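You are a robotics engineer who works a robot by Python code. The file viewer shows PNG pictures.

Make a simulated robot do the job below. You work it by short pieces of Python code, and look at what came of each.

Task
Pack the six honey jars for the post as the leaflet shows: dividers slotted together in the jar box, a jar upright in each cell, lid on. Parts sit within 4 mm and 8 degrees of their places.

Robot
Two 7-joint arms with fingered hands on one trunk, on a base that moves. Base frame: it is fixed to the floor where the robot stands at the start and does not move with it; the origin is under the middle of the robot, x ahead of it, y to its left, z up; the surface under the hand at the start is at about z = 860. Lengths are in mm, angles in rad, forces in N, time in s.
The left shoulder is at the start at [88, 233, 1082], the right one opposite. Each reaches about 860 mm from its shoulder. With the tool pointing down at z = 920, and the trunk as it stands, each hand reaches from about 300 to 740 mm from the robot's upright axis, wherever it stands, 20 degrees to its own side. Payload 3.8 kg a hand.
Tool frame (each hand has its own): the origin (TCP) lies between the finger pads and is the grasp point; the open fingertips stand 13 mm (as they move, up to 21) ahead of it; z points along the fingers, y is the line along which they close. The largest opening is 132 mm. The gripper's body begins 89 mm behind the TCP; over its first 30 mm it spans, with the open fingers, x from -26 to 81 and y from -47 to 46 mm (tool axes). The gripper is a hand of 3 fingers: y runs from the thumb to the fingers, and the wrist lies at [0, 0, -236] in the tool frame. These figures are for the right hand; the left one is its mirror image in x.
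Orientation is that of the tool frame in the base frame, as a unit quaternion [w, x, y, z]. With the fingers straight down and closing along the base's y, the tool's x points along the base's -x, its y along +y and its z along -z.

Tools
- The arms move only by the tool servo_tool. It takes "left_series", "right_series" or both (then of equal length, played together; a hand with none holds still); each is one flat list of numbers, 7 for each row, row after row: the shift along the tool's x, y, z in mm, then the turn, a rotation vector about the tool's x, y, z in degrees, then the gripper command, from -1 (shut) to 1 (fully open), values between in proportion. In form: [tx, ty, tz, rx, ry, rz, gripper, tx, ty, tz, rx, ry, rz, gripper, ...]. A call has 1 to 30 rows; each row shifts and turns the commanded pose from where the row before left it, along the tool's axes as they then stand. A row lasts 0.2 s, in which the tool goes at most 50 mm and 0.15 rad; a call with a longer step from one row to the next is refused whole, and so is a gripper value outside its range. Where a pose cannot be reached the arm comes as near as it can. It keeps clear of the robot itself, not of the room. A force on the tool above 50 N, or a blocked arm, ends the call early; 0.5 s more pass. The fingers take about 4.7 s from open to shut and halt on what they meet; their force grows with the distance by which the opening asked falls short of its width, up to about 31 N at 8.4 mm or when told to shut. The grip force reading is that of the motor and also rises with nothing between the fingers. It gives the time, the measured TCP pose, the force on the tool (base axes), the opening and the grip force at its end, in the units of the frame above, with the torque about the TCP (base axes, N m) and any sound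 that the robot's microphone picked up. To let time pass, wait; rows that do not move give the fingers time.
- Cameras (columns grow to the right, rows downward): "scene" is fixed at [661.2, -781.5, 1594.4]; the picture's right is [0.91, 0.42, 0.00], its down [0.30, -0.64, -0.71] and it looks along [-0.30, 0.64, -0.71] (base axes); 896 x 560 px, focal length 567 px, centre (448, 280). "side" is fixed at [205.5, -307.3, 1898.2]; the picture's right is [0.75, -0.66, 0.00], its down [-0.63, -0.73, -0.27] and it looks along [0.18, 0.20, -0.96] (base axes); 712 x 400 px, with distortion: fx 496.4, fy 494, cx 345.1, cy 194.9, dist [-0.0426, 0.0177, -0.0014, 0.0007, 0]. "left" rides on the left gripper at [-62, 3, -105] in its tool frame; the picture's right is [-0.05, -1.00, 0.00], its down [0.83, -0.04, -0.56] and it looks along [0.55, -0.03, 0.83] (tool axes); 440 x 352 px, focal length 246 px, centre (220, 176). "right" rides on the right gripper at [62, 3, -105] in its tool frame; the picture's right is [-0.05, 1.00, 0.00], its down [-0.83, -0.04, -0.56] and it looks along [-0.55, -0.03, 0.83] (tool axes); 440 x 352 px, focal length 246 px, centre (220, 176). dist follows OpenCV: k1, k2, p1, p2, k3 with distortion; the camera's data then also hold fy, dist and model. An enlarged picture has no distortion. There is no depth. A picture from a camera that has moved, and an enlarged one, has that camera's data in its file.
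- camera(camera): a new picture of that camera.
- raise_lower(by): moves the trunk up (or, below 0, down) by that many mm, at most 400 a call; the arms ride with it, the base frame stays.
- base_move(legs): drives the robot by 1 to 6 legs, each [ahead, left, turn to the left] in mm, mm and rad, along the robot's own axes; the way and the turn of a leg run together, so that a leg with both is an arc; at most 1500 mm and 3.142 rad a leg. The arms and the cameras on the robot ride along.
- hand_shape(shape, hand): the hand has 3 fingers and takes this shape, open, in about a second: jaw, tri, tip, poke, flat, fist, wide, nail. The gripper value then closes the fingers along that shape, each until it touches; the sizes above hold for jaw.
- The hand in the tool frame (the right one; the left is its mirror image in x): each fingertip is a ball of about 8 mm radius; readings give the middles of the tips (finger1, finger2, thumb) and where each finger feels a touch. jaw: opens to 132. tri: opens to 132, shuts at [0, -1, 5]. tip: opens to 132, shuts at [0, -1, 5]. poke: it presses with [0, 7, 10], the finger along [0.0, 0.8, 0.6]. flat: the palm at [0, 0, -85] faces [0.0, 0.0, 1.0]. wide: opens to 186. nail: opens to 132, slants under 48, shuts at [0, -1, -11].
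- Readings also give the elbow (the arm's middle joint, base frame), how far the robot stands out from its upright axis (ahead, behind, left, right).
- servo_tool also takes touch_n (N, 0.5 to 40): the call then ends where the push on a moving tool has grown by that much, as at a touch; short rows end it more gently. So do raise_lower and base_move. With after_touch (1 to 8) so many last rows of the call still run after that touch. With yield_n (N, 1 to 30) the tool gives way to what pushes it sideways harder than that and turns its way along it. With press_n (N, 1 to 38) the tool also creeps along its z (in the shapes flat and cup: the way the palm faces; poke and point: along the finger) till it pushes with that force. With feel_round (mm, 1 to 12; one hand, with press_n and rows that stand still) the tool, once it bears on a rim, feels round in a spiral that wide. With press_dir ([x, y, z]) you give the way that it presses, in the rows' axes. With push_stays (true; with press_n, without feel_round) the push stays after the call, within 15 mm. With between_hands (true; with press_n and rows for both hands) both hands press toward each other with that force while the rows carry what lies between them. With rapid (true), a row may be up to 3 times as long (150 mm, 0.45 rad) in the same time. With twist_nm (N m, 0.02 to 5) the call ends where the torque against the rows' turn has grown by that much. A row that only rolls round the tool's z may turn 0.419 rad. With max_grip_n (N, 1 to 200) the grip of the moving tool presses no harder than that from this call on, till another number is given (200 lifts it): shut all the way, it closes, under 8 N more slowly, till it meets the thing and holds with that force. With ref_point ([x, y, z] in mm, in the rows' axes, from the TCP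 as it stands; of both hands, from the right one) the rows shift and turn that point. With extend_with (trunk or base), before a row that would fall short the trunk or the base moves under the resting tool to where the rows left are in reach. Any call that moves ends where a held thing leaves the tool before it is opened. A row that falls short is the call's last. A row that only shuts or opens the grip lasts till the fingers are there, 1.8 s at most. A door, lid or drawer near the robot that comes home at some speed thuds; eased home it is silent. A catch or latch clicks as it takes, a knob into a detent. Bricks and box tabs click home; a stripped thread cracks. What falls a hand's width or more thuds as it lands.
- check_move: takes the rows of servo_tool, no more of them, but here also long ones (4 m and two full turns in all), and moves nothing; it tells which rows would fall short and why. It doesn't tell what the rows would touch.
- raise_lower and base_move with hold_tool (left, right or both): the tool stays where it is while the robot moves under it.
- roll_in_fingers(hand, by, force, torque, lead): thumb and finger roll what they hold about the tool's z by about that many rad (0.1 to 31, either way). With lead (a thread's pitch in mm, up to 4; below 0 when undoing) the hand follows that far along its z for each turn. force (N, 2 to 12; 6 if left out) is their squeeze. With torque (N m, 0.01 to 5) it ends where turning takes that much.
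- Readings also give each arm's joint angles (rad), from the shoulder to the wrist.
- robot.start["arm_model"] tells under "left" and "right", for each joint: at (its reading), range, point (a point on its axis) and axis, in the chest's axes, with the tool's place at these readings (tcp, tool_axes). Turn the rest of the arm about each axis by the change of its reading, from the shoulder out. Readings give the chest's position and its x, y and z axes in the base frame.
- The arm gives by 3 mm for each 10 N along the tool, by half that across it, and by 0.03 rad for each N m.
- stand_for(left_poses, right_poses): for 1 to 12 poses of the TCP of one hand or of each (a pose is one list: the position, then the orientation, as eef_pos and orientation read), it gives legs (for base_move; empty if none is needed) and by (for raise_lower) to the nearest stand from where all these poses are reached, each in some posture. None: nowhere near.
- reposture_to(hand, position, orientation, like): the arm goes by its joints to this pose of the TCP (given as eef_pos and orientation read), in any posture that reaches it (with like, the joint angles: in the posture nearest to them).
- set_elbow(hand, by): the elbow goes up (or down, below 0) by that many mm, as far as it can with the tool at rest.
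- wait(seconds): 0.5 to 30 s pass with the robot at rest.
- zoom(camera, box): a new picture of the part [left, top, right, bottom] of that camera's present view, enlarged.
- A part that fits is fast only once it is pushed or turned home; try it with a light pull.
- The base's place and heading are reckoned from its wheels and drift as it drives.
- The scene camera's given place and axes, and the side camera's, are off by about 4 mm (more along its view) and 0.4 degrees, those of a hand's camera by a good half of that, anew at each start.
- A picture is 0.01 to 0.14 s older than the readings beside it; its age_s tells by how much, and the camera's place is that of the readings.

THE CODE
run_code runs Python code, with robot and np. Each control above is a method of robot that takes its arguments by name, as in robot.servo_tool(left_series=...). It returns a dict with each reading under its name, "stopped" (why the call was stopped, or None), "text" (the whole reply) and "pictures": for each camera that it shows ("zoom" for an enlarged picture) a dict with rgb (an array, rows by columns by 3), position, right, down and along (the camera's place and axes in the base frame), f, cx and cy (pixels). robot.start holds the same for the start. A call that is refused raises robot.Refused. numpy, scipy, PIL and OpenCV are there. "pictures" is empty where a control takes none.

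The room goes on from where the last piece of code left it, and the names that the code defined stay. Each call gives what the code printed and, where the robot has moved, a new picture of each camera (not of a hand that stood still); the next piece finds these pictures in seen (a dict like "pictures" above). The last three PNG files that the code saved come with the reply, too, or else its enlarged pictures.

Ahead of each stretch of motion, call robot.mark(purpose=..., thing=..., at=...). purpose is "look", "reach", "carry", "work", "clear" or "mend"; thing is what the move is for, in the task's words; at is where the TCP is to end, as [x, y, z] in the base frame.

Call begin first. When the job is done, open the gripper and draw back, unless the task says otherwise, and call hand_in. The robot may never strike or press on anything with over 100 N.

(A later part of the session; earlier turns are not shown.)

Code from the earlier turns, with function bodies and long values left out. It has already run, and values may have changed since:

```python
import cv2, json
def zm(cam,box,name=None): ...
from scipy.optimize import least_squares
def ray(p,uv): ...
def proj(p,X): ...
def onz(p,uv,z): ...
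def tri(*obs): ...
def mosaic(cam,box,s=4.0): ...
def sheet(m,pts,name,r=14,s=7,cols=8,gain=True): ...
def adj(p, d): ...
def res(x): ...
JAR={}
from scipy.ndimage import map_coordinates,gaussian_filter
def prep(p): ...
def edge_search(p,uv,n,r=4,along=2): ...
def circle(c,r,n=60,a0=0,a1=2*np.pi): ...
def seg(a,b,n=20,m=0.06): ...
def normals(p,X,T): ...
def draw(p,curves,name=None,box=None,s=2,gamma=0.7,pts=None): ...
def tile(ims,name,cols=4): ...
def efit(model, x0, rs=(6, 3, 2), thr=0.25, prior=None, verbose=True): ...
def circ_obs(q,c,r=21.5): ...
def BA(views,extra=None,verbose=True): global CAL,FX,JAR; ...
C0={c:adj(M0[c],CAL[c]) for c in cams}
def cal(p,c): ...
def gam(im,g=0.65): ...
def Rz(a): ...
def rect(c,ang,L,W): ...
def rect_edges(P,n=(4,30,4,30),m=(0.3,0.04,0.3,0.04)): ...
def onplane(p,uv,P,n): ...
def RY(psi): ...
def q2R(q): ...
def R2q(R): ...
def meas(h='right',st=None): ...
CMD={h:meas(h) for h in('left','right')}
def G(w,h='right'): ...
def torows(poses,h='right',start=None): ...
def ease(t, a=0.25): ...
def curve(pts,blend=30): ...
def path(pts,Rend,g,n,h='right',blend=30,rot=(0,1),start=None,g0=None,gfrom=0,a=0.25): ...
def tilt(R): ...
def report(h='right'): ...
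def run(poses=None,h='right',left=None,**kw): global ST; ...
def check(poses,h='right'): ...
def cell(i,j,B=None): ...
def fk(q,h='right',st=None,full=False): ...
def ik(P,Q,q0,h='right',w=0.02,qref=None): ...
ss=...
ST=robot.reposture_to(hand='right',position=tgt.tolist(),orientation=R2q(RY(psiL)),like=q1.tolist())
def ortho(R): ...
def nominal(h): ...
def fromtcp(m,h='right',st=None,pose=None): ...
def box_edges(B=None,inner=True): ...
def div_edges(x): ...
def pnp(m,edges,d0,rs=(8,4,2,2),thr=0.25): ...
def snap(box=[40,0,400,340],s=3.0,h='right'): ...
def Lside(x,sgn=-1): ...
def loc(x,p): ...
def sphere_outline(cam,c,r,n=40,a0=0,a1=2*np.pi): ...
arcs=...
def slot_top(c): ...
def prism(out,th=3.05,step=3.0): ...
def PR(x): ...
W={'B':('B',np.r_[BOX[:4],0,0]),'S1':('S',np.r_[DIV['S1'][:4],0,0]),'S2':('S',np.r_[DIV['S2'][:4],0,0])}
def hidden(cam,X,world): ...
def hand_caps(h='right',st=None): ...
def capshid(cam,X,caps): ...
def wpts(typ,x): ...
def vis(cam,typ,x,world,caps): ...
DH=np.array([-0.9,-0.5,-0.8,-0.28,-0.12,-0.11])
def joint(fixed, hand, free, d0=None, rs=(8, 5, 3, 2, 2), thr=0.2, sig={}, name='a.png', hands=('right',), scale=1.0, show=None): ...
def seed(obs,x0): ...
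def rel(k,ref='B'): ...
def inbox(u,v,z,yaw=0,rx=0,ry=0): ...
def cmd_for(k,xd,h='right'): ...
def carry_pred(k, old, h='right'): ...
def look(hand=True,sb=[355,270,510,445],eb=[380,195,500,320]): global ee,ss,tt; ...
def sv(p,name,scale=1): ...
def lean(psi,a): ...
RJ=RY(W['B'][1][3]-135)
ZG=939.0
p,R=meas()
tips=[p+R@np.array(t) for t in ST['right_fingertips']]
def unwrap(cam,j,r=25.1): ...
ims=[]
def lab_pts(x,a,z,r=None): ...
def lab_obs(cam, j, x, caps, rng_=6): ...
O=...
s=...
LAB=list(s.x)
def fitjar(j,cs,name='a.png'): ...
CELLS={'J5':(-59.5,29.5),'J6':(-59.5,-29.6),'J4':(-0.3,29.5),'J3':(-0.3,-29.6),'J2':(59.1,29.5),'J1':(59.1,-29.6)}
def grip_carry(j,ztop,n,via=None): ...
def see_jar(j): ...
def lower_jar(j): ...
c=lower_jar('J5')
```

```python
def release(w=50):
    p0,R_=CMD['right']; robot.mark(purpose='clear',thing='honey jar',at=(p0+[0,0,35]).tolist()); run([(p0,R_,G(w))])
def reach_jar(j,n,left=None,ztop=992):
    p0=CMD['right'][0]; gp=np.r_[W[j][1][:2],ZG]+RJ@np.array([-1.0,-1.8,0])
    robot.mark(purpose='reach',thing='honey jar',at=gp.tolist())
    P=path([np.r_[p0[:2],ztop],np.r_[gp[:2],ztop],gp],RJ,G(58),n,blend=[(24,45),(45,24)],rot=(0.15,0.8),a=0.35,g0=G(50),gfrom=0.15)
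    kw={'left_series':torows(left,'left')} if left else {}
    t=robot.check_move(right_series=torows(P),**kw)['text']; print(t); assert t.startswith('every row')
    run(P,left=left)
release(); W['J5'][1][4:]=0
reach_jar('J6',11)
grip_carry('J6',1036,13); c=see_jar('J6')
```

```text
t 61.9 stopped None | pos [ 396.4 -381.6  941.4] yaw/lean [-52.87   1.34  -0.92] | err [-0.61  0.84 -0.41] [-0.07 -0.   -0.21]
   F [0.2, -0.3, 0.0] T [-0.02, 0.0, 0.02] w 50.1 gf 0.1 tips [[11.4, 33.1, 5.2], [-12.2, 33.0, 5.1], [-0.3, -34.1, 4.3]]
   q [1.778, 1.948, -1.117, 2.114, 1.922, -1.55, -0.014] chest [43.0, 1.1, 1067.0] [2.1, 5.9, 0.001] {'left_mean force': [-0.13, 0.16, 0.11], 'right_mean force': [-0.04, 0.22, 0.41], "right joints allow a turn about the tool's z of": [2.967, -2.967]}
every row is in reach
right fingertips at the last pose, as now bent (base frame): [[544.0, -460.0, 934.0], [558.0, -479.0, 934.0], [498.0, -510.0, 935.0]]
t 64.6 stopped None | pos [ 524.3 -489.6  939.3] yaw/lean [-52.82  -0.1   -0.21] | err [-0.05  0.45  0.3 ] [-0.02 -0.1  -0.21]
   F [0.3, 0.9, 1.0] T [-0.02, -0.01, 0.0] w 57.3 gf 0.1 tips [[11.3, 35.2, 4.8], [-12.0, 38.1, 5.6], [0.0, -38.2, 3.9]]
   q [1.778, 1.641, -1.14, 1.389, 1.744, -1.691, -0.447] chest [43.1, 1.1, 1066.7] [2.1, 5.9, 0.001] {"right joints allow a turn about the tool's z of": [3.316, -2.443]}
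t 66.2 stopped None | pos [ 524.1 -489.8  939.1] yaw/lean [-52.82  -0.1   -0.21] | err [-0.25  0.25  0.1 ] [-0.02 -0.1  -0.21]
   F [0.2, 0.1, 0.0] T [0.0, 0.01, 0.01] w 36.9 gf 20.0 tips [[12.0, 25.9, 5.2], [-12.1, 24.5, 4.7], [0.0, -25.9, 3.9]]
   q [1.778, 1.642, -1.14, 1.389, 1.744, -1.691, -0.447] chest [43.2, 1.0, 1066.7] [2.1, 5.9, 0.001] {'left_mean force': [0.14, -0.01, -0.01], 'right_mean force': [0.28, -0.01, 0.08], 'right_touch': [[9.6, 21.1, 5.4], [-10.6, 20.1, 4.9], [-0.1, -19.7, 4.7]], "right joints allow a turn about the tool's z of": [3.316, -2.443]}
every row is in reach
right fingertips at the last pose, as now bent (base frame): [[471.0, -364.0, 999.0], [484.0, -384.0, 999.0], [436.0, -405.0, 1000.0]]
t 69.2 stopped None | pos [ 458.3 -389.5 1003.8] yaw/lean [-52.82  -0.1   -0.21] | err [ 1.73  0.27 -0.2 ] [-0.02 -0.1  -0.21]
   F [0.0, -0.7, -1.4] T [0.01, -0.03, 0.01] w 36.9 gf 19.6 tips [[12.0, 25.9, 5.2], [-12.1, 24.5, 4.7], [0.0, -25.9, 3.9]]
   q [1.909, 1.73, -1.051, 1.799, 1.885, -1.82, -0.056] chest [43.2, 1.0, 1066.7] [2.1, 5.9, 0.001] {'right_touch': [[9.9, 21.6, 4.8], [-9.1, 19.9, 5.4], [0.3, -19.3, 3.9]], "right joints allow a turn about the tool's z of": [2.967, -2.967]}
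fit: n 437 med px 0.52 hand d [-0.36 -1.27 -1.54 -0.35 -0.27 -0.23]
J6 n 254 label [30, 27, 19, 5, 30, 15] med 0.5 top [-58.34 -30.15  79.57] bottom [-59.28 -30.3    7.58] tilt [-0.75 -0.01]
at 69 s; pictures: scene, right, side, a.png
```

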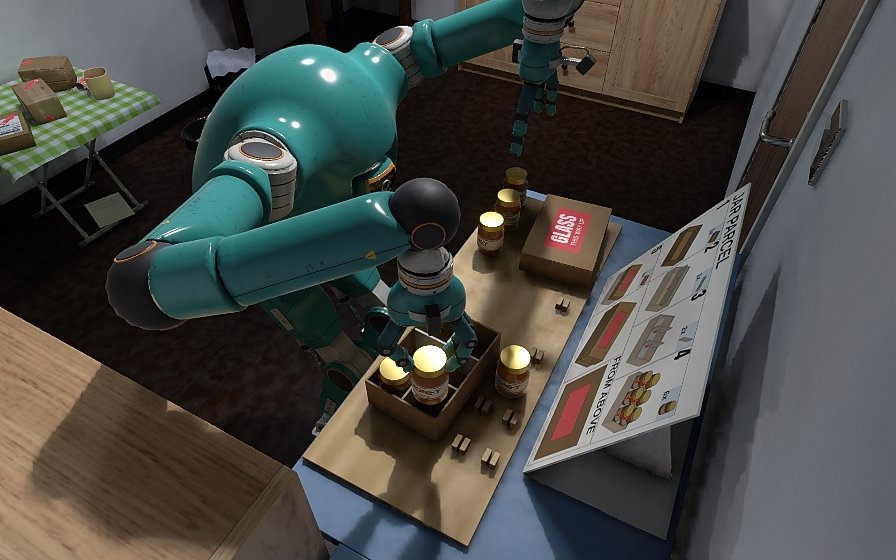

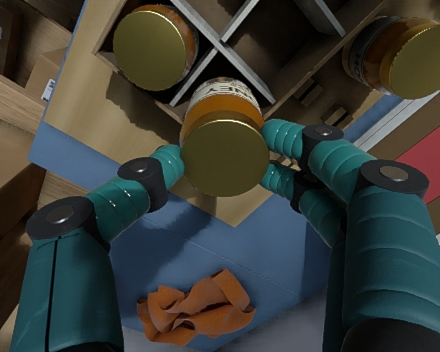

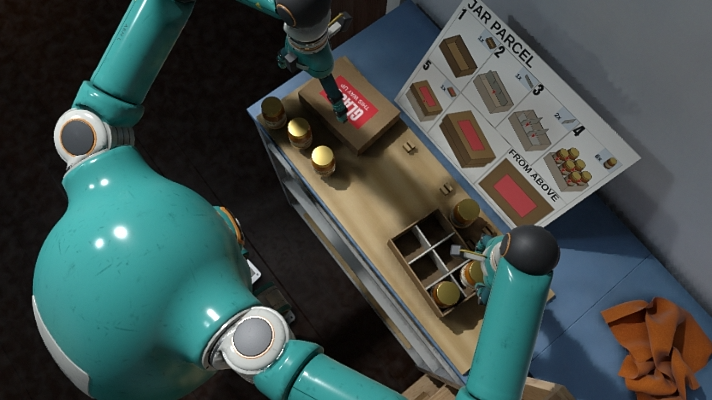

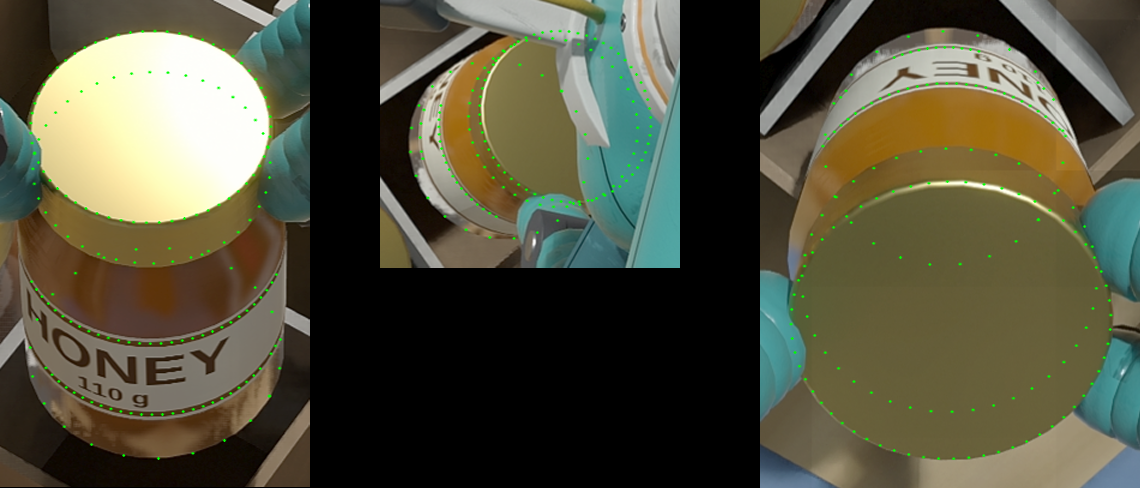

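```python
c=lower_jar('J6')
```

```text
t 72.4 stopped None | pos [ 456.4 -389.6  941.9] yaw/lean [-52.72   0.51   0.  ] | err [0.53 1.21 0.81] [ 0.09 -0.24 -0.01]
   F [-0.7, 0.2, 2.4] T [0.0, 0.03, -0.02] w 36.9 gf 19.7 tips [[12.0, 25.9, 5.2], [-12.1, 24.5, 4.7], [0.0, -25.9, 3.9]]
   q [1.775, 1.765, -1.093, 1.876, 1.852, -1.639, -0.07] chest [43.0, 1.2, 1066.7] [2.1, 5.9, 0.001] {'right_touch': [[9.6, 20.8, 5.4], [-9.2, 20.4, 4.2], [-0.6, -20.4, 4.1]], "right joints allow a turn about the tool's z of": [2.967, -2.793]}
fit: n 312 med px 0.54 hand d [-0.08 -0.   -0.82 -0.28 -0.11 -0.1 ]
J6 n 142 label [1, 10, 12] med 0.54 top [-59.67 -29.53  17.97] bottom [-59.44 -29.89 -54.03] tilt [ 0.14 -0.31]
at 72 s; pictures: scene, right, side, a.png
```

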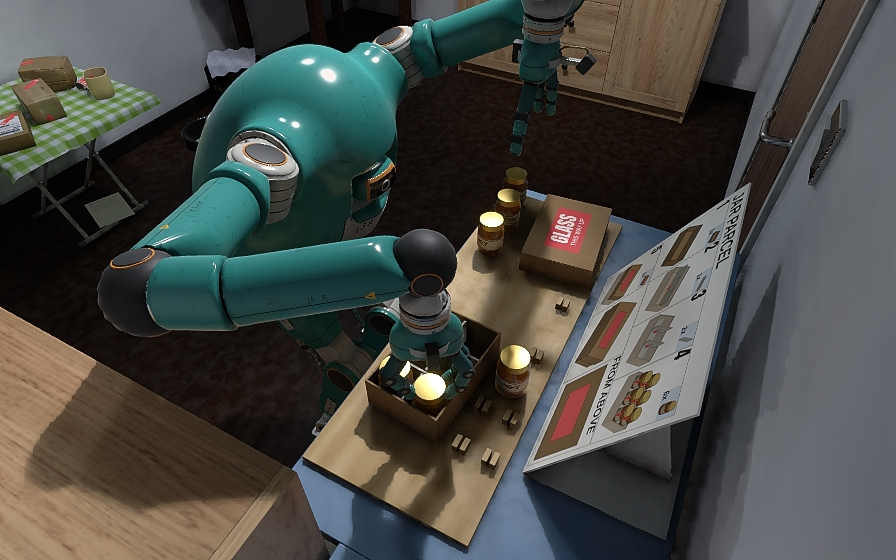

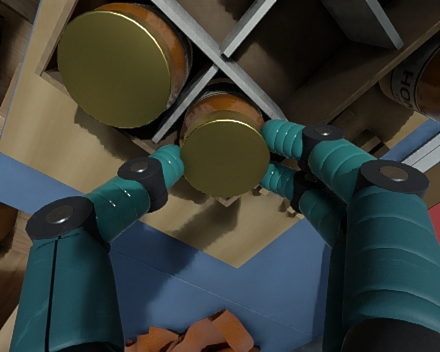

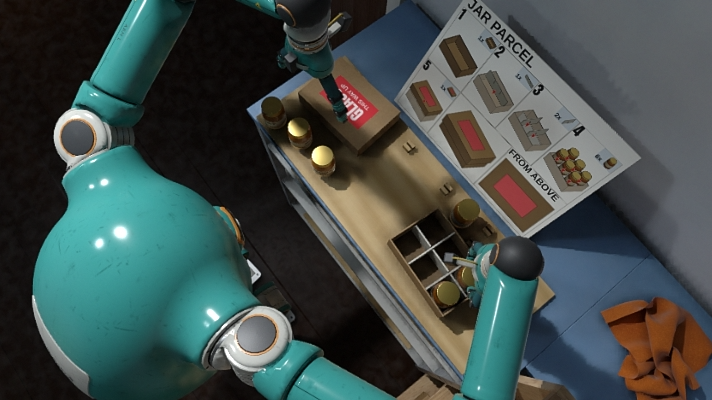

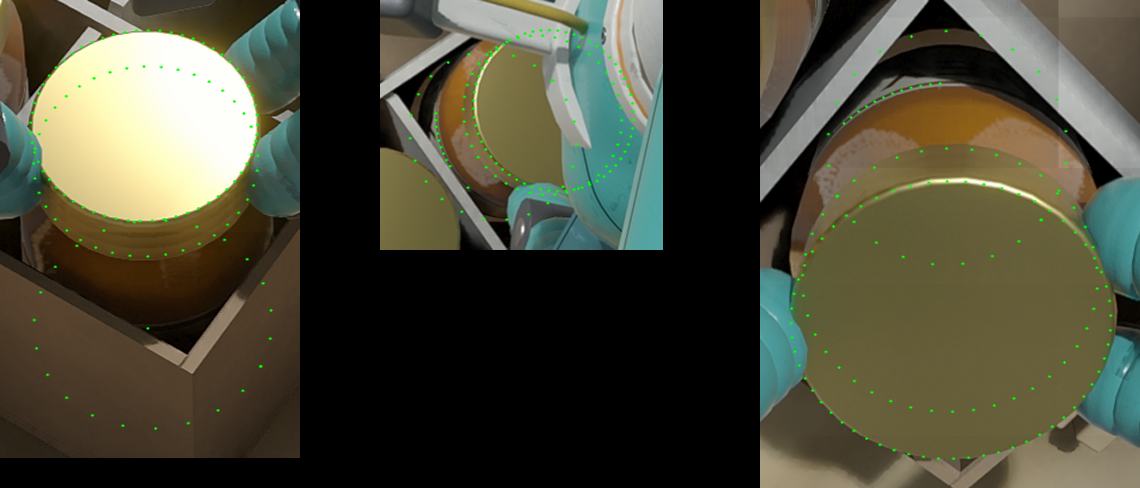

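```python
release(); W['J6'][1][4:]=0
reach_jar('J4',10)
grip_carry('J4',1036,14); c=see_jar('J4')
```

```text
t 73.6 stopped None | pos [ 457.  -390.4  940.6] yaw/lean [-52.72   0.67   0.05] | err [ 1.13  0.41 -0.49] [ 0.09 -0.09  0.04]
   F [-0.1, 0.9, 0.2] T [0.01, 0.0, -0.04] w 50.3 gf 0.0 tips [[11.9, 32.8, 5.3], [-11.3, 32.8, 5.1], [-0.6, -34.0, 3.8]]
   q [1.773, 1.765, -1.094, 1.878, 1.85, -1.637, -0.07] chest [43.1, 1.1, 1066.7] [2.1, 5.9, 0.001] {'left_mean force': [0.16, 0.27, 0.12], 'right_mean force': [-0.02, 0.11, 1.17], "right joints allow a turn about the tool's z of": [2.967, -2.793]}
every row is in reach
right fingertips at the last pose, as now bent (base frame): [[564.0, -261.0, 934.0], [579.0, -280.0, 934.0], [518.0, -311.0, 935.0]]
t 75.9 stopped None | pos [ 545.5 -289.2  939.1] yaw/lean [-52.72  -0.1   -0.21] | err [0.78 1.39 0.1 ] [ 0.09 -0.1  -0.21]
   F [0.2, 0.1, 0.0] T [0.01, 0.02, -0.04] w 57.7 gf 0.0 tips [[12.4, 36.1, 5.5], [-11.5, 36.9, 4.0], [-0.3, -37.6, 3.6]]
   q [1.899, 1.342, -1.121, 1.625, 1.723, -1.731, 0.096] chest [43.1, 1.1, 1067.0] [2.1, 5.9, 0.001] {"right joints allow a turn about the tool's z of": [2.793, -2.967]}
t 77.6 stopped None | pos [ 545.4 -289.3  939.3] yaw/lean [-52.72   0.    -0.26] | err [0.68 1.29 0.3 ] [ 0.09  0.   -0.26]
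   F [0.3, -0.6, 0.2] T [-0.02, -0.05, 0.0] w 36.9 gf 18.2 tips [[11.9, 25.6, 4.8], [-12.9, 25.4, 4.4], [0.5, -27.1, 2.9]]
   q [1.899, 1.342, -1.121, 1.625, 1.723, -1.73, 0.096] chest [43.0, 1.1, 1067.0] [2.1, 5.9, 0.001] {'left_mean force': [0.06, 0.18, -0.03], 'right_mean force': [-0.12, 0.15, 0.25], 'right_touch': [[10.2, 20.6, 5.2], [-8.9, 20.8, 5.9], [-0.2, -21.5, 4.0]], "right joints allow a turn about the tool's z of": [2.793, -2.967]}
every row is in reach
right fingertips at the last pose, as now bent (base frame): [[420.0, -297.0, 999.0], [435.0, -316.0, 999.0], [385.0, -339.0, 1000.0]]
t 80.8 stopped None | pos [ 407.3 -322.6 1004. ] yaw/lean [-52.72   0.    -0.26] | err [1.29 0.53 0.03] [ 0.09  0.   -0.26]
   F [0.1, 0.3, -2.5] T [0.03, -0.03, -0.01] w 36.3 gf 20.3 tips [[11.8, 25.2, 5.5], [-11.7, 25.1, 5.2], [0.5, -27.1, 2.9]]
   q [2.007, 1.745, -1.077, 2.072, 1.991, -1.78, 0.216] chest [43.1, 1.0, 1066.8] [2.1, 5.9, 0.001] {'right_touch': [[9.8, 20.2, 4.9], [-9.1, 20.6, 5.3], [0.0, -20.5, 3.8]], "right joints allow a turn about the tool's z of": [2.793, -3.142]}
fit: n 457 med px 0.39 hand d [-0.58 -1.12 -1.36 -0.26 -0.29 -0.18]
J4 n 246 label [30, 18, 5, 30, 27] med 0.45 top [-0.61 29.63 79.3 ] bottom [-1.27 29.15  7.3 ] tilt [-0.58 -0.31]
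at 81 s; pictures: scene, right, side, a.png
```

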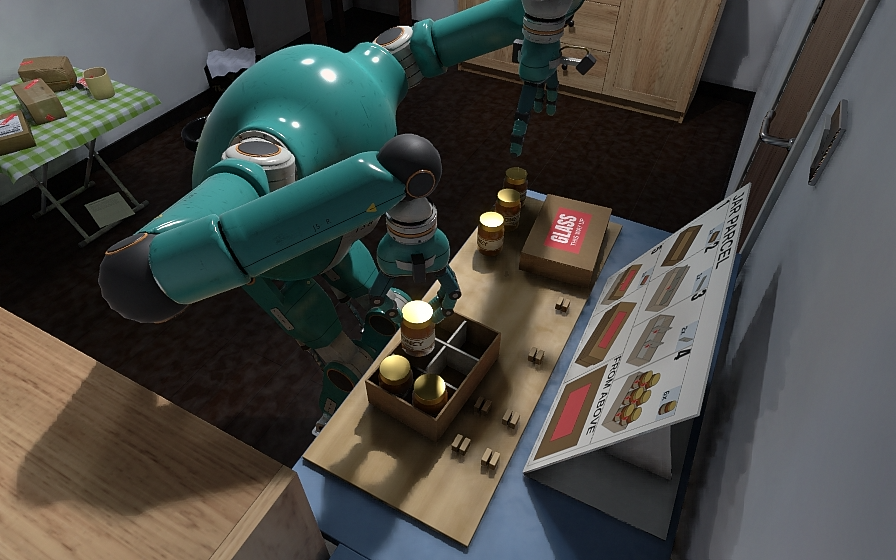

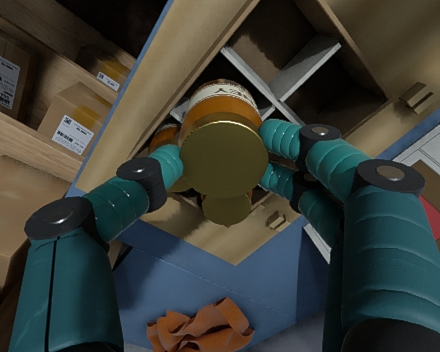

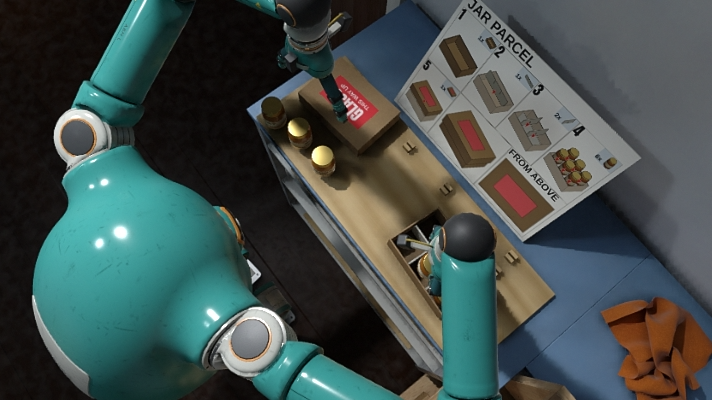

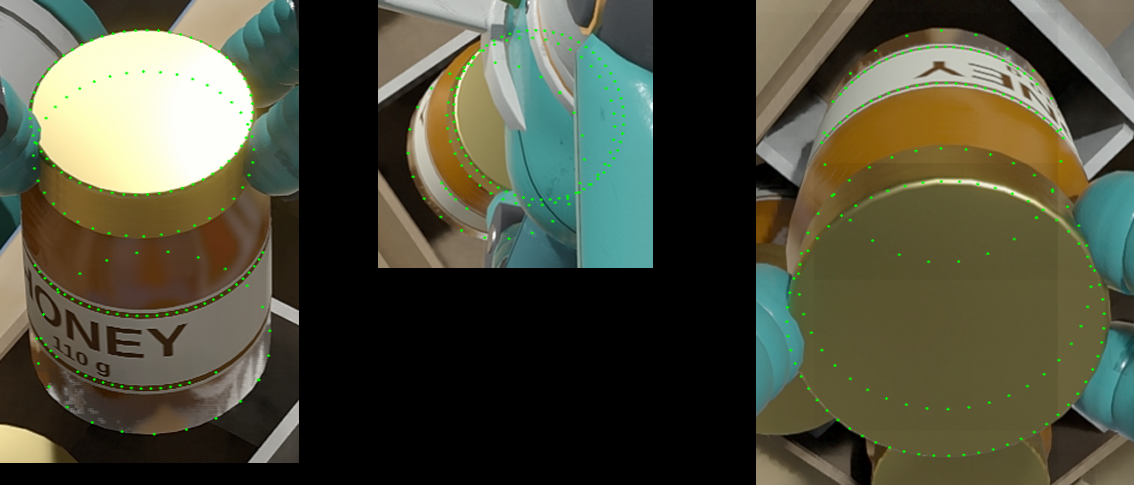

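```python
c=lower_jar('J4')
pl,Rl=CMD['left']
for tgt in([380,400,1060],[360,390,1040],[400,400,1080]):
    PL=path([tgt],Rl,1.0,12,h='left'); print(tgt); check(PL,'left')
```

```text
t 84.0 stopped None | pos [ 406.4 -322.7  942. ] yaw/lean [-52.72   0.41   0.05] | err [0.23 0.12 0.64] [ 0.09 -0.17 -0.26]
   F [0.2, -0.8, 1.9] T [0.0, -0.04, 0.0] w 36.5 gf 20.1 tips [[11.8, 25.2, 5.5], [-11.7, 25.1, 5.2], [0.5, -27.1, 2.9]]
   q [1.873, 1.773, -1.126, 2.154, 1.902, -1.611, 0.209] chest [42.9, 1.1, 1066.8] [2.1, 5.9, 0.001] {'right_touch': [[9.9, 19.8, 4.8], [-8.8, 20.3, 5.0], [-0.2, -20.4, 3.7]], "right joints allow a turn about the tool's z of": [2.793, -3.142]}
fit: n 382 med px 0.47 hand d [ 0.37 -0.72 -1.25 -0.28 -0.2  -0.07]
J4 n 144 label [5, 14] med 0.59 top [-0.01 29.31 18.02] bottom [ -1.23  29.27 -53.97] tilt [-0.96  0.1 ]
[380, 400, 1060]
every row is in reach
left fingertips at the last pose, as now bent (base frame): [[392.0, 474.0, 1055.0], [368.0, 474.0, 1055.0], [380.0, 325.0, 1056.0]]
[360, 390, 1040]
every row is in reach
left fingertips at the last pose, as now bent (base frame): [[373.0, 464.0, 1035.0], [349.0, 464.0, 1035.0], [361.0, 315.0, 1036.0]]
[400, 400, 1080]
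every row is in reach
left fingertips at the last pose, as now bent (base frame): [[412.0, 474.0, 1075.0], [388.0, 474.0, 1075.0], [400.0, 325.0, 1076.0]]
at 84 s; pictures: scene, right, side, a.png
```

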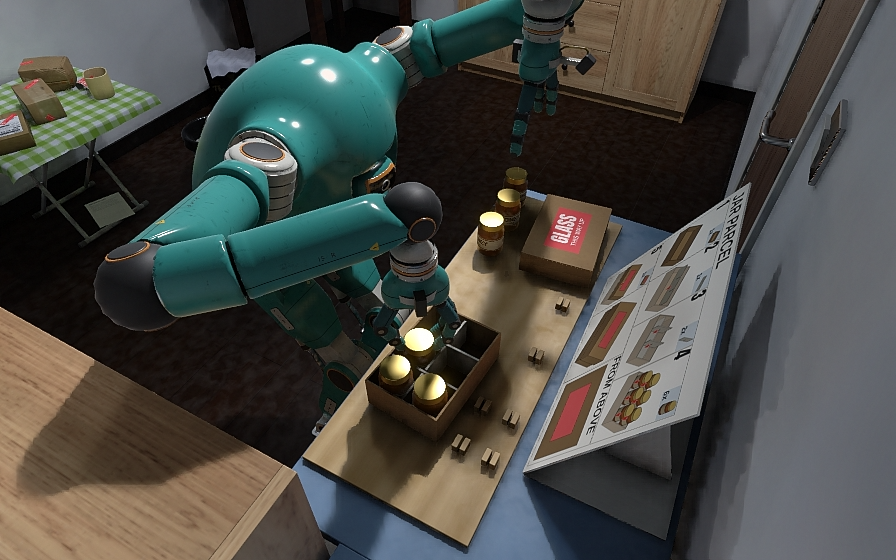

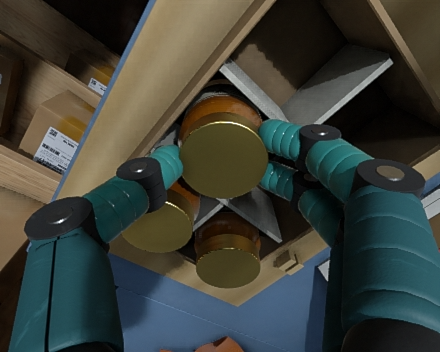

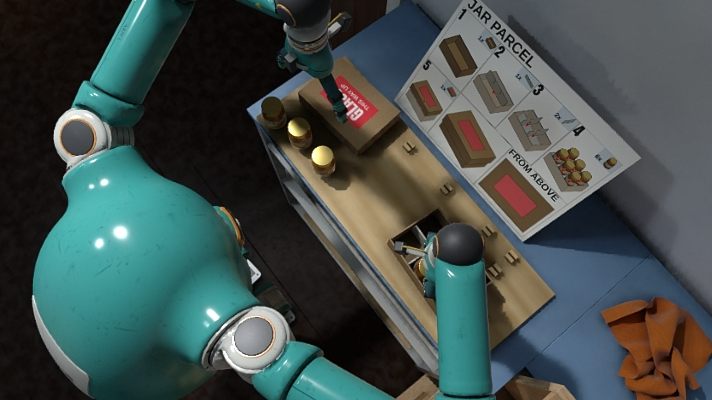

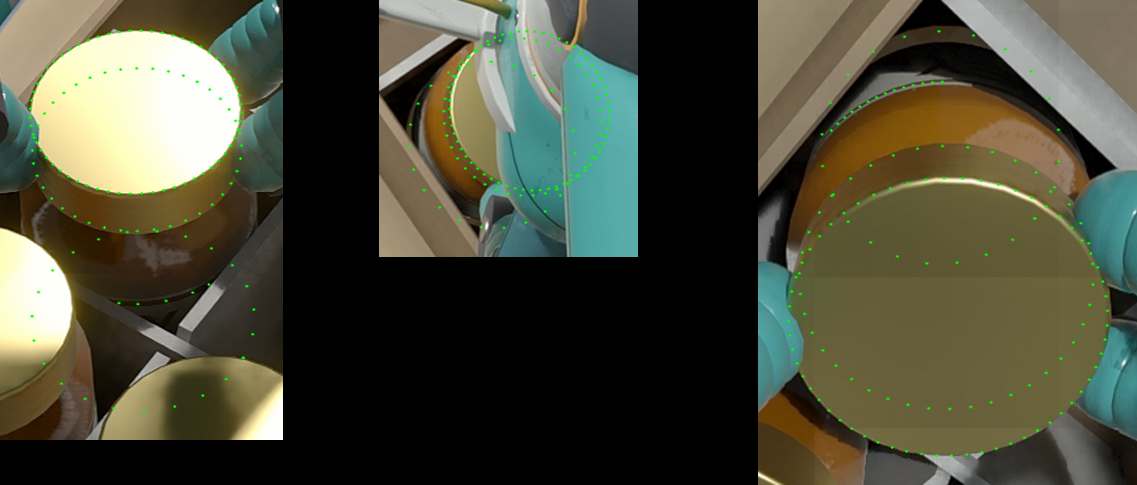

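```python
release(); W['J4'][1][4:]=0
PL=path([[400,400,1080]],Rl,1.0,11,h='left'); PL+= [PL[-1]]*4
reach_jar('J3',15,left=PL)
look(sb=[440,150,560,280],eb=[240,70,360,190])
c,d=joint([],tt,{},rs=(14,8,4,2),name='a.png'); p,R=meas()
print('jar in camera-derived tool frame',R.T@(W['J3'][1][:3]-p-(c['position']-adj(tt,DH)['position'])))
```

```text
t 85.2 stopped None | pos [ 406.5 -322.3  941.8] yaw/lean [-52.82   0.36   0.21] | err [0.33 0.52 0.44] [-0.02 -0.22 -0.11]
   F [0.0, -0.6, -0.1] T [-0.01, -0.02, 0.01] w 49.5 gf 0.1 tips [[12.4, 31.4, 4.5], [-12.3, 32.3, 4.4], [0.5, -33.9, 3.9]]
   q [1.871, 1.772, -1.127, 2.155, 1.901, -1.609, 0.209] chest [43.1, 1.1, 1066.8] [2.1, 5.9, 0.001] {'left_mean force': [0.03, 0.1, -0.03], 'right_mean force': [0.24, -0.04, 1.37], "right joints allow a turn about the tool's z of": [2.793, -3.142]}
every row is in reach
left fingertips at the last pose, as now bent (base frame): [[412.0, 474.0, 1075.0], [388.0, 474.0, 1075.0], [400.0, 325.0, 1076.0]]
right fingertips at the last pose, as now bent (base frame): [[417.0, 17.0, 934.0], [432.0, -3.0, 934.0], [372.0, -33.0, 935.0]]
t 88.4 stopped None | pos [398.2 -12.5 938.4] yaw/lean [-52.72   0.1    0.21] | err [-0.68  0.74 -0.6 ] [0.09 0.1  0.21]
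   F [-0.4, 0.5, -0.7] T [-0.01, 0.03, 0.0] w 58.1 gf 0.1 tips [[12.7, 36.7, 5.4], [-12.4, 36.7, 5.2], [0.1, -37.6, 3.8]]
   q [2.203, 0.827, -1.271, 1.972, 1.85, -1.592, 0.993] chest [43.1, 1.1, 1066.9] [2.1, 5.9, 0.001] {"left joints allow a turn about the tool's z of": [1.92, -3.84], "right joints allow a turn about the tool's z of": [2.094, -4.014]}
t 88.4 stopped None | pos [ 400.2  401.2 1080.9] yaw/lean [0. 0. 0.] | err [0.2 1.2 0.9] [0. 0. 0.]
   F [-0.6, -1.0, -0.5] T [-0.03, -0.01, 0.0] w 131.7 gf 0.0 tips [[-11.5, 74.6, 4.1], [12.7, 73.6, 4.4], [-0.4, -74.7, 4.9]]
   q [2.265, 1.838, -1.21, 1.831, -1.129, 2.002, -0.962] chest [43.1, 1.1, 1066.9] [2.1, 5.9, 0.001] {"left joints allow a turn about the tool's z of": [1.92, -3.84], "right joints allow a turn about the tool's z of": [2.094, -4.014]}
fit: n 108 med px 0.61 hand d [ 0.38 -1.03  0.47 -0.28 -0.11 -0.09]
jar in camera-derived tool frame [ 0.34  0.63 -3.85]
at 88 s; pictures: scene, right, left, side, a.png
```

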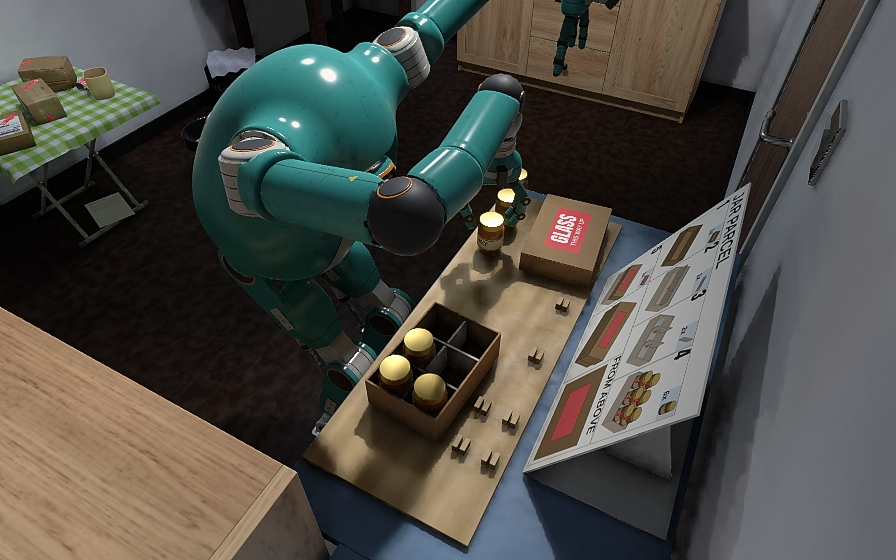

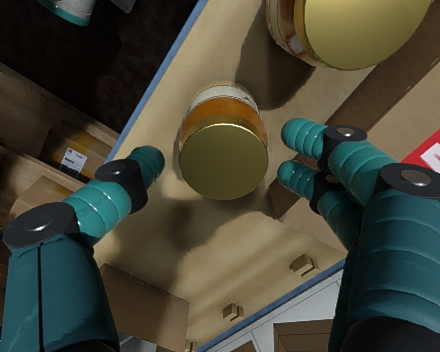

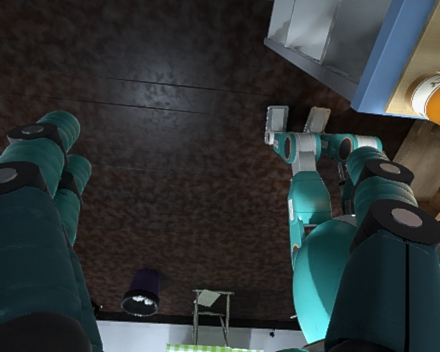

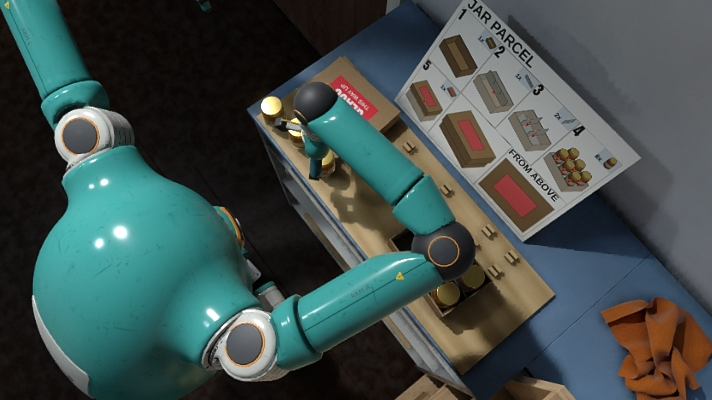

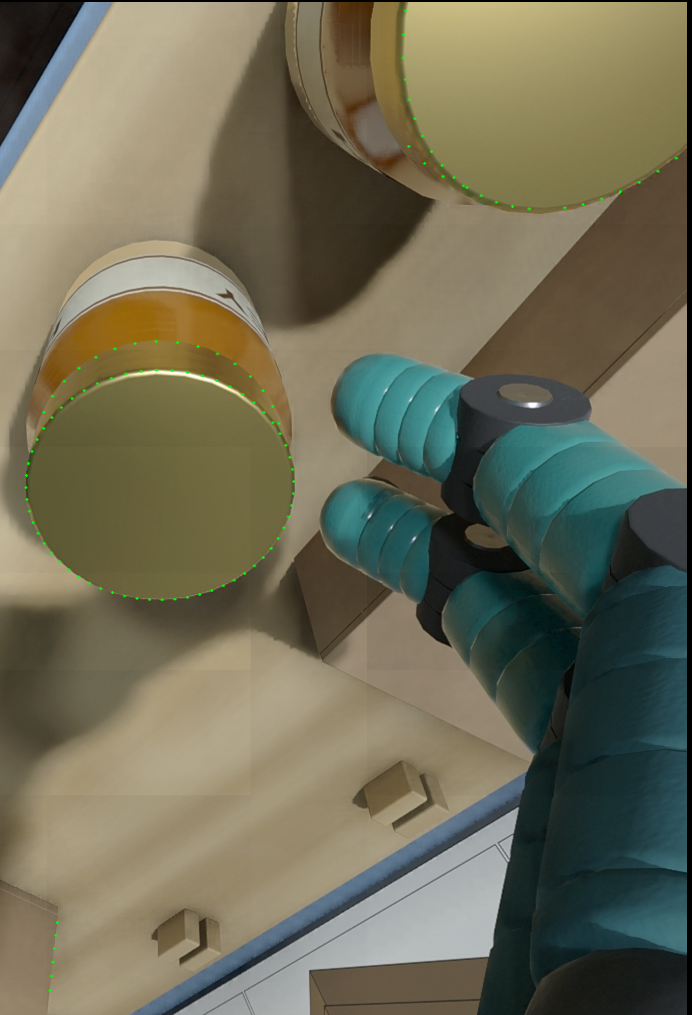

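```python
grip_carry('J3',1030,18); c=see_jar('J3')
```

```text
t 90.1 stopped None | pos [398.1 -12.7 938.4] yaw/lean [-52.72   0.1    0.21] | err [-0.78  0.54 -0.6 ] [0.09 0.1  0.21]
   F [-0.5, 0.5, 1.0] T [0.01, 0.01, 0.0] w 37.2 gf 20.6 tips [[13.2, 26.3, 4.5], [-11.5, 26.6, 4.6], [-0.1, -25.8, 2.7]]
   q [2.203, 0.829, -1.271, 1.972, 1.85, -1.59, 0.993] chest [43.1, 1.1, 1066.9] [2.1, 5.9, 0.001] {'left_mean force': [-0.15, -0.05, -0.26], 'right_mean force': [0.17, 0.02, -0.1], 'right_touch': [[10.0, 21.7, 5.8], [-9.8, 20.7, 5.2], [0.2, -20.0, 3.7]], "right joints allow a turn about the tool's z of": [2.094, -4.014]}
every row is in reach
right fingertips at the last pose, as now bent (base frame): [[478.0, -305.0, 999.0], [493.0, -324.0, 999.0], [444.0, -346.0, 1001.0]]
t 94.1 stopped None | pos [ 464.8 -330.6 1004.4] yaw/lean [-52.72  -0.05  -0.1 ] | err [0.23 0.51 0.43] [ 0.09 -0.05 -0.1 ]
   F [-0.8, -0.1, -1.8] T [0.03, 0.03, -0.02] w 37.1 gf 20.4 tips [[13.2, 26.3, 4.5], [-11.5, 26.6, 4.6], [-0.1, -25.8, 2.7]]
   q [2.0, 1.611, -1.105, 1.847, 1.899, -1.815, 0.113] chest [43.1, 1.0, 1067.1] [2.1, 5.9, 0.001] {'right_touch': [[10.0, 21.5, 5.0], [-9.3, 21.4, 5.1], [-0.1, -20.6, 3.8]], "right joints allow a turn about the tool's z of": [2.793, -3.142]}
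fit: n 562 med px 0.54 hand d [ 0.17 -0.89 -0.27 -0.31 -0.24 -0.16]
J3 n 266 label [30, 20, 16, 5, 30, 20] med 0.53 top [ -0.35 -30.81  79.59] bottom [ -1.09 -30.88   7.59] tilt [-0.59  0.02]
at 94 s; pictures: scene, right, side, a.png
```

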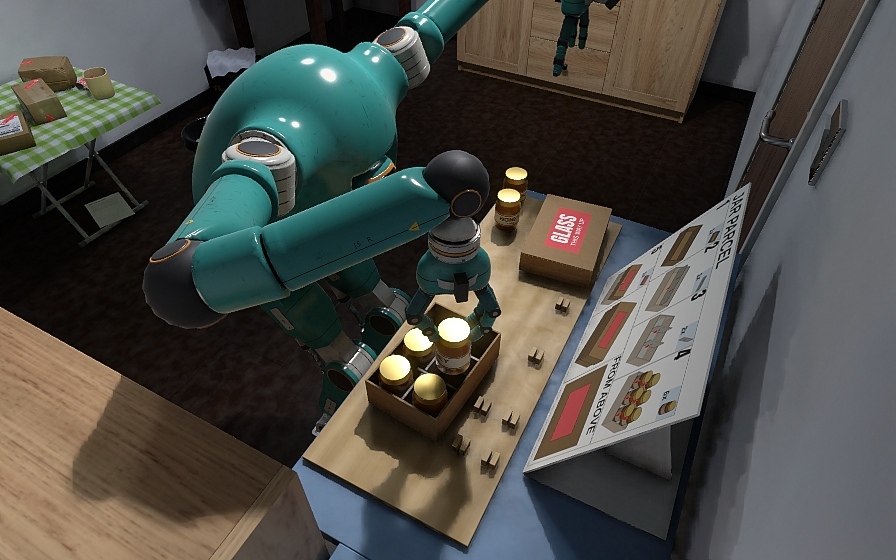

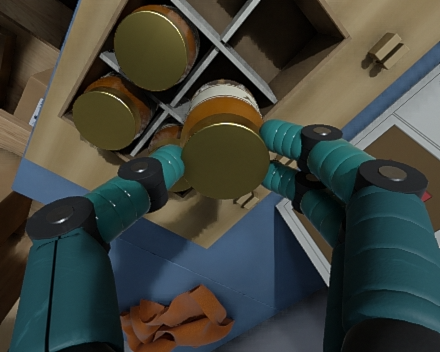

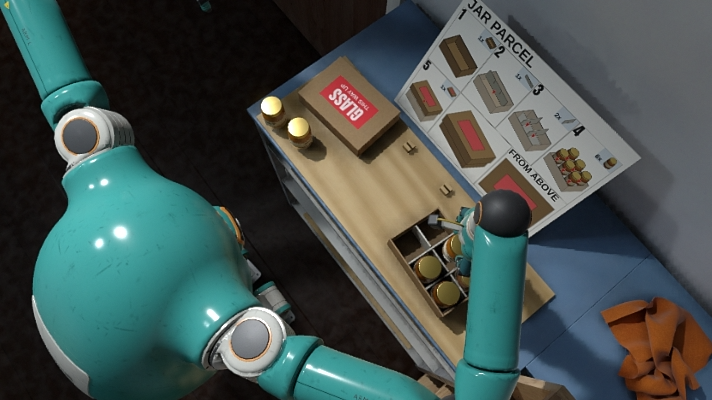

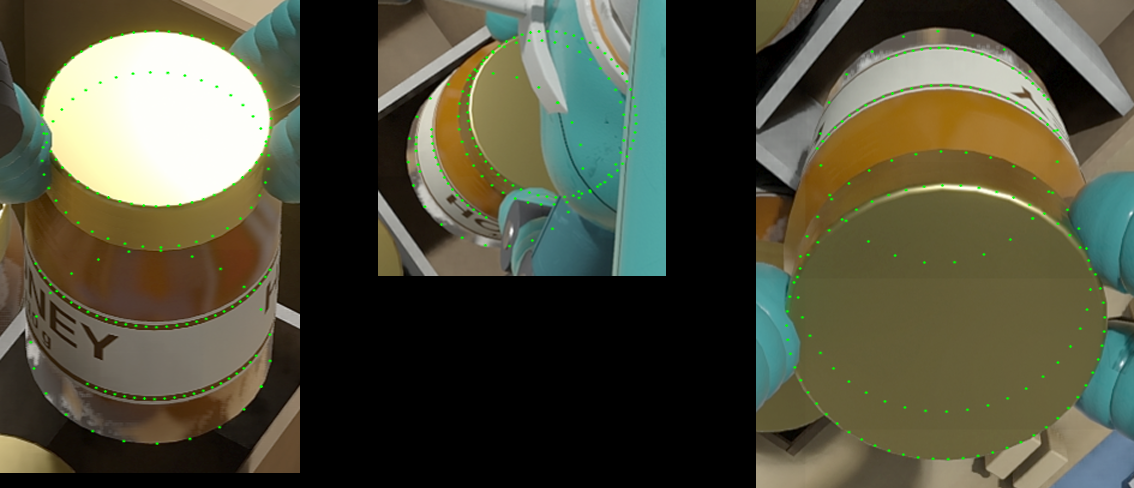

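```python
c=lower_jar('J3')
```

```text
t 97.2 stopped None | pos [ 463.3 -330.7  942.1] yaw/lean [-52.72   0.46   0.16] | err [-0.09  0.18  1.03] [ 0.09 -0.13  0.17]
   F [-0.1, 0.2, 0.9] T [0.02, -0.02, 0.0] w 37.0 gf 20.1 tips [[13.2, 26.3, 4.5], [-11.5, 26.6, 4.6], [-0.1, -25.8, 2.7]]
   q [1.93, 1.646, -1.206, 1.934, 1.85, -1.641, 0.112] chest [43.2, 1.1, 1066.2] [2.1, 5.9, 0.001] {'right_touch': [[9.9, 21.0, 5.3], [-10.0, 21.3, 5.2], [-0.1, -19.7, 4.2]], "right joints allow a turn about the tool's z of": [2.793, -3.142]}
fit: n 360 med px 0.52 hand d [ 0.34 -1.16 -0.86 -0.37 -0.23 -0.17]
J3 n 150 label [1, 9, 11] med 0.78 top [ -0.28 -29.31  17.62] bottom [ -2.13 -29.   -54.36] tilt [-1.43  0.44]
at 97 s; pictures: scene, right, side, a.png
```

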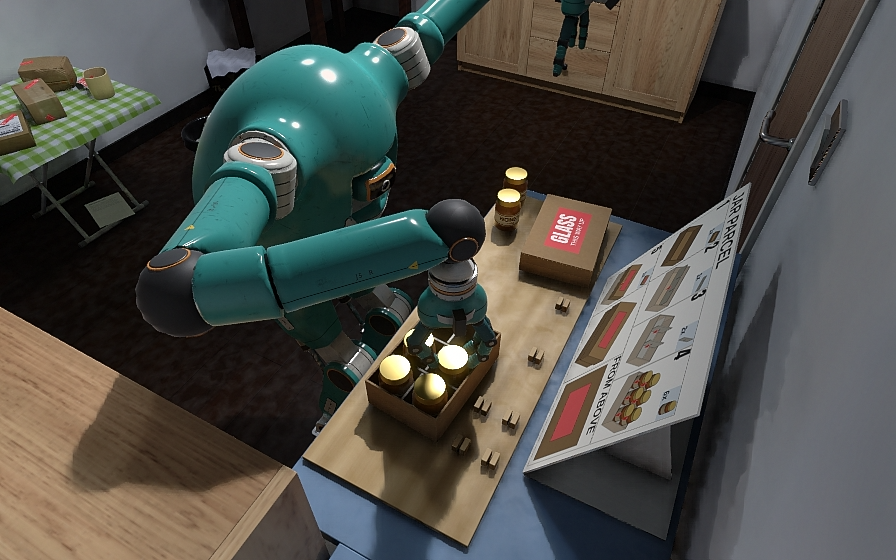

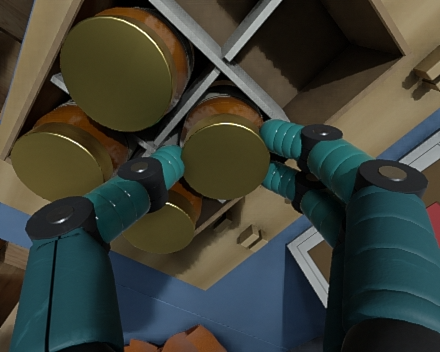

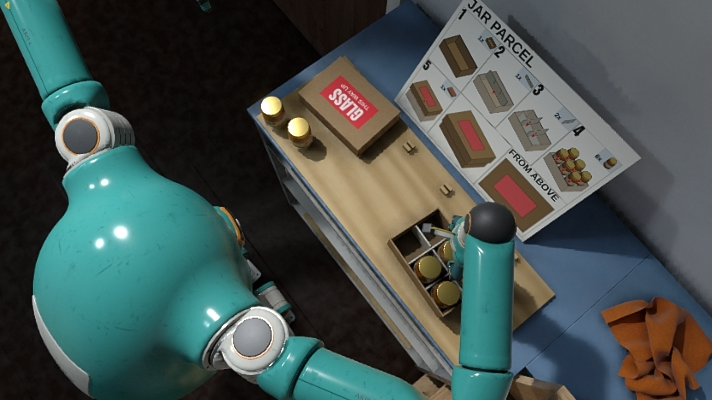

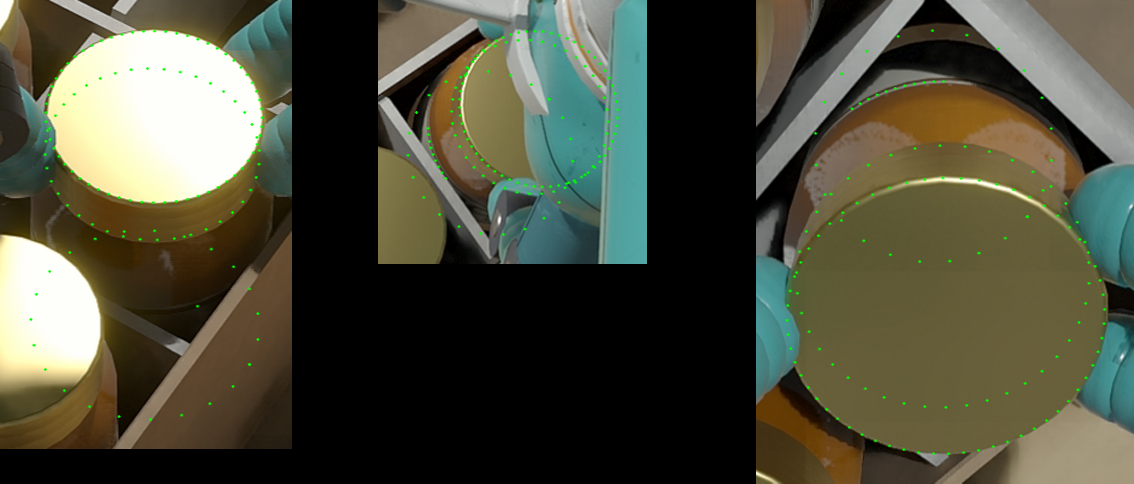

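```python
def centred(j):
    global tt
    tt=snap(); c,d=joint([],tt,{},rs=(14,8,4,2),name=None); p,R=meas()
    e=R.T@(W[j][1][:3]-p-(c['position']-adj(tt,DH)['position'])); print('jar in tool',e); assert np.abs(e-[0.5,1,-3]).max()<3.5
release(); W['J3'][1][4:]=0
reach_jar('J2',17); centred('J2')
grip_carry('J2',1030,18); c=see_jar('J2')
```

```text
t 98.4 stopped None | pos [ 463.  -329.5  941.2] yaw/lean [-52.72   0.36   0.21] | err [-0.39  1.38  0.13] [ 0.09 -0.23  0.22]
   F [-0.9, 0.4, 0.0] T [0.03, -0.01, 0.0] w 50.2 gf 0.0 tips [[12.1, 31.9, 4.5], [-11.9, 32.9, 5.8], [0.5, -33.3, 4.5]]
   q [1.929, 1.646, -1.208, 1.936, 1.848, -1.639, 0.112] chest [42.0, -0.7, 1066.5] [2.1, 5.9, 0.001] {'left_mean force': [-0.33, 0.04, 0.1], 'right_mean force': [-0.1, 0.03, 1.05], "right joints allow a turn about the tool's z of": [2.793, -3.142]}
every row is in reach
right fingertips at the last pose, as now bent (base frame): [[421.0, 97.0, 934.0], [437.0, 79.0, 934.0], [376.0, 48.0, 935.0]]
t 102.1 stopped None | pos [402.   69.5 939.1] yaw/lean [-52.72   0.1   -0.05] | err [-0.5   1.75  0.1 ] [ 0.09  0.1  -0.05]
   F [0.1, -0.3, -0.2] T [0.0, -0.02, -0.01] w 57.6 gf 0.1 tips [[11.3, 37.1, 4.4], [-12.0, 36.2, 5.0], [0.4, -37.0, 3.5]]
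   q [2.255, 0.578, -1.286, 1.74, 1.824, -1.599, 1.018] chest [41.9, -0.7, 1067.0] [2.1, 5.9, 0.001] {"right joints allow a turn about the tool's z of": [2.443, -4.014]}
fit: n 104 med px 0.61 hand d [-0.1  -0.66  1.11 -0.25 -0.07 -0.14]
jar in tool [ 0.27  0.4  -3.6 ]
t 103.9 stopped None | pos [401.8  69.3 939.5] yaw/lean [-52.72   0.21  -0.1 ] | err [-0.7   1.55  0.5 ] [ 0.09  0.21 -0.1 ]
   F [0.4, 0.0, -0.2] T [-0.01, 0.0, 0.02] w 36.8 gf 13.4 tips [[11.7, 24.8, 4.8], [-11.5, 26.0, 5.6], [0.2, -26.8, 4.5]]
   q [2.255, 0.579, -1.286, 1.742, 1.826, -1.599, 1.018] chest [41.9, -0.7, 1067.0] [2.1, 5.9, 0.001] {'left_mean force': [-0.05, -0.12, 0.16], 'right_mean force': [0.17, -0.07, 0.14], 'right_touch': [[8.7, 20.0, 4.7], [-8.4, 20.8, 4.5], [0.8, -20.7, 3.6]], "right joints allow a turn about the tool's z of": [2.443, -4.014]}
every row is in reach
right fingertips at the last pose, as now bent (base frame): [[427.0, -239.0, 999.0], [442.0, -258.0, 999.0], [393.0, -280.0, 1000.0]]
t 107.9 stopped None | pos [ 414.8 -263.9 1004.3] yaw/lean [-52.72   0.21  -0.1 ] | err [0.76 0.37 0.46] [ 0.09  0.21 -0.1 ]
   F [0.6, -0.5, -1.5] T [0.0, 0.04, 0.01] w 35.8 gf 19.8 tips [[11.7, 24.8, 4.8], [-12.1, 25.2, 5.2], [0.2, -26.8, 4.5]]
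   q [2.046, 1.574, -1.068, 2.084, 1.991, -1.782, 0.407] chest [42.9, -0.2, 1067.1] [2.1, 5.9, 0.001] {'right_touch': [[8.8, 20.3, 5.1], [-8.8, 21.2, 5.0], [0.0, -20.5, 4.2]], "right joints allow a turn about the tool's z of": [2.618, -3.491]}
fit: n 407 med px 0.63 hand d [-0.37 -2.46 -0.58 -0.35 -0.21 -0.18]
J2 n 238 label [30, 20, 6, 1, 30, 28] med 0.48 top [59.21 29.51 78.3 ] bottom [59.08 29.48  6.3 ] tilt [-0.11 -0.01]
at 108 s; pictures: scene, right, side, a.png
```

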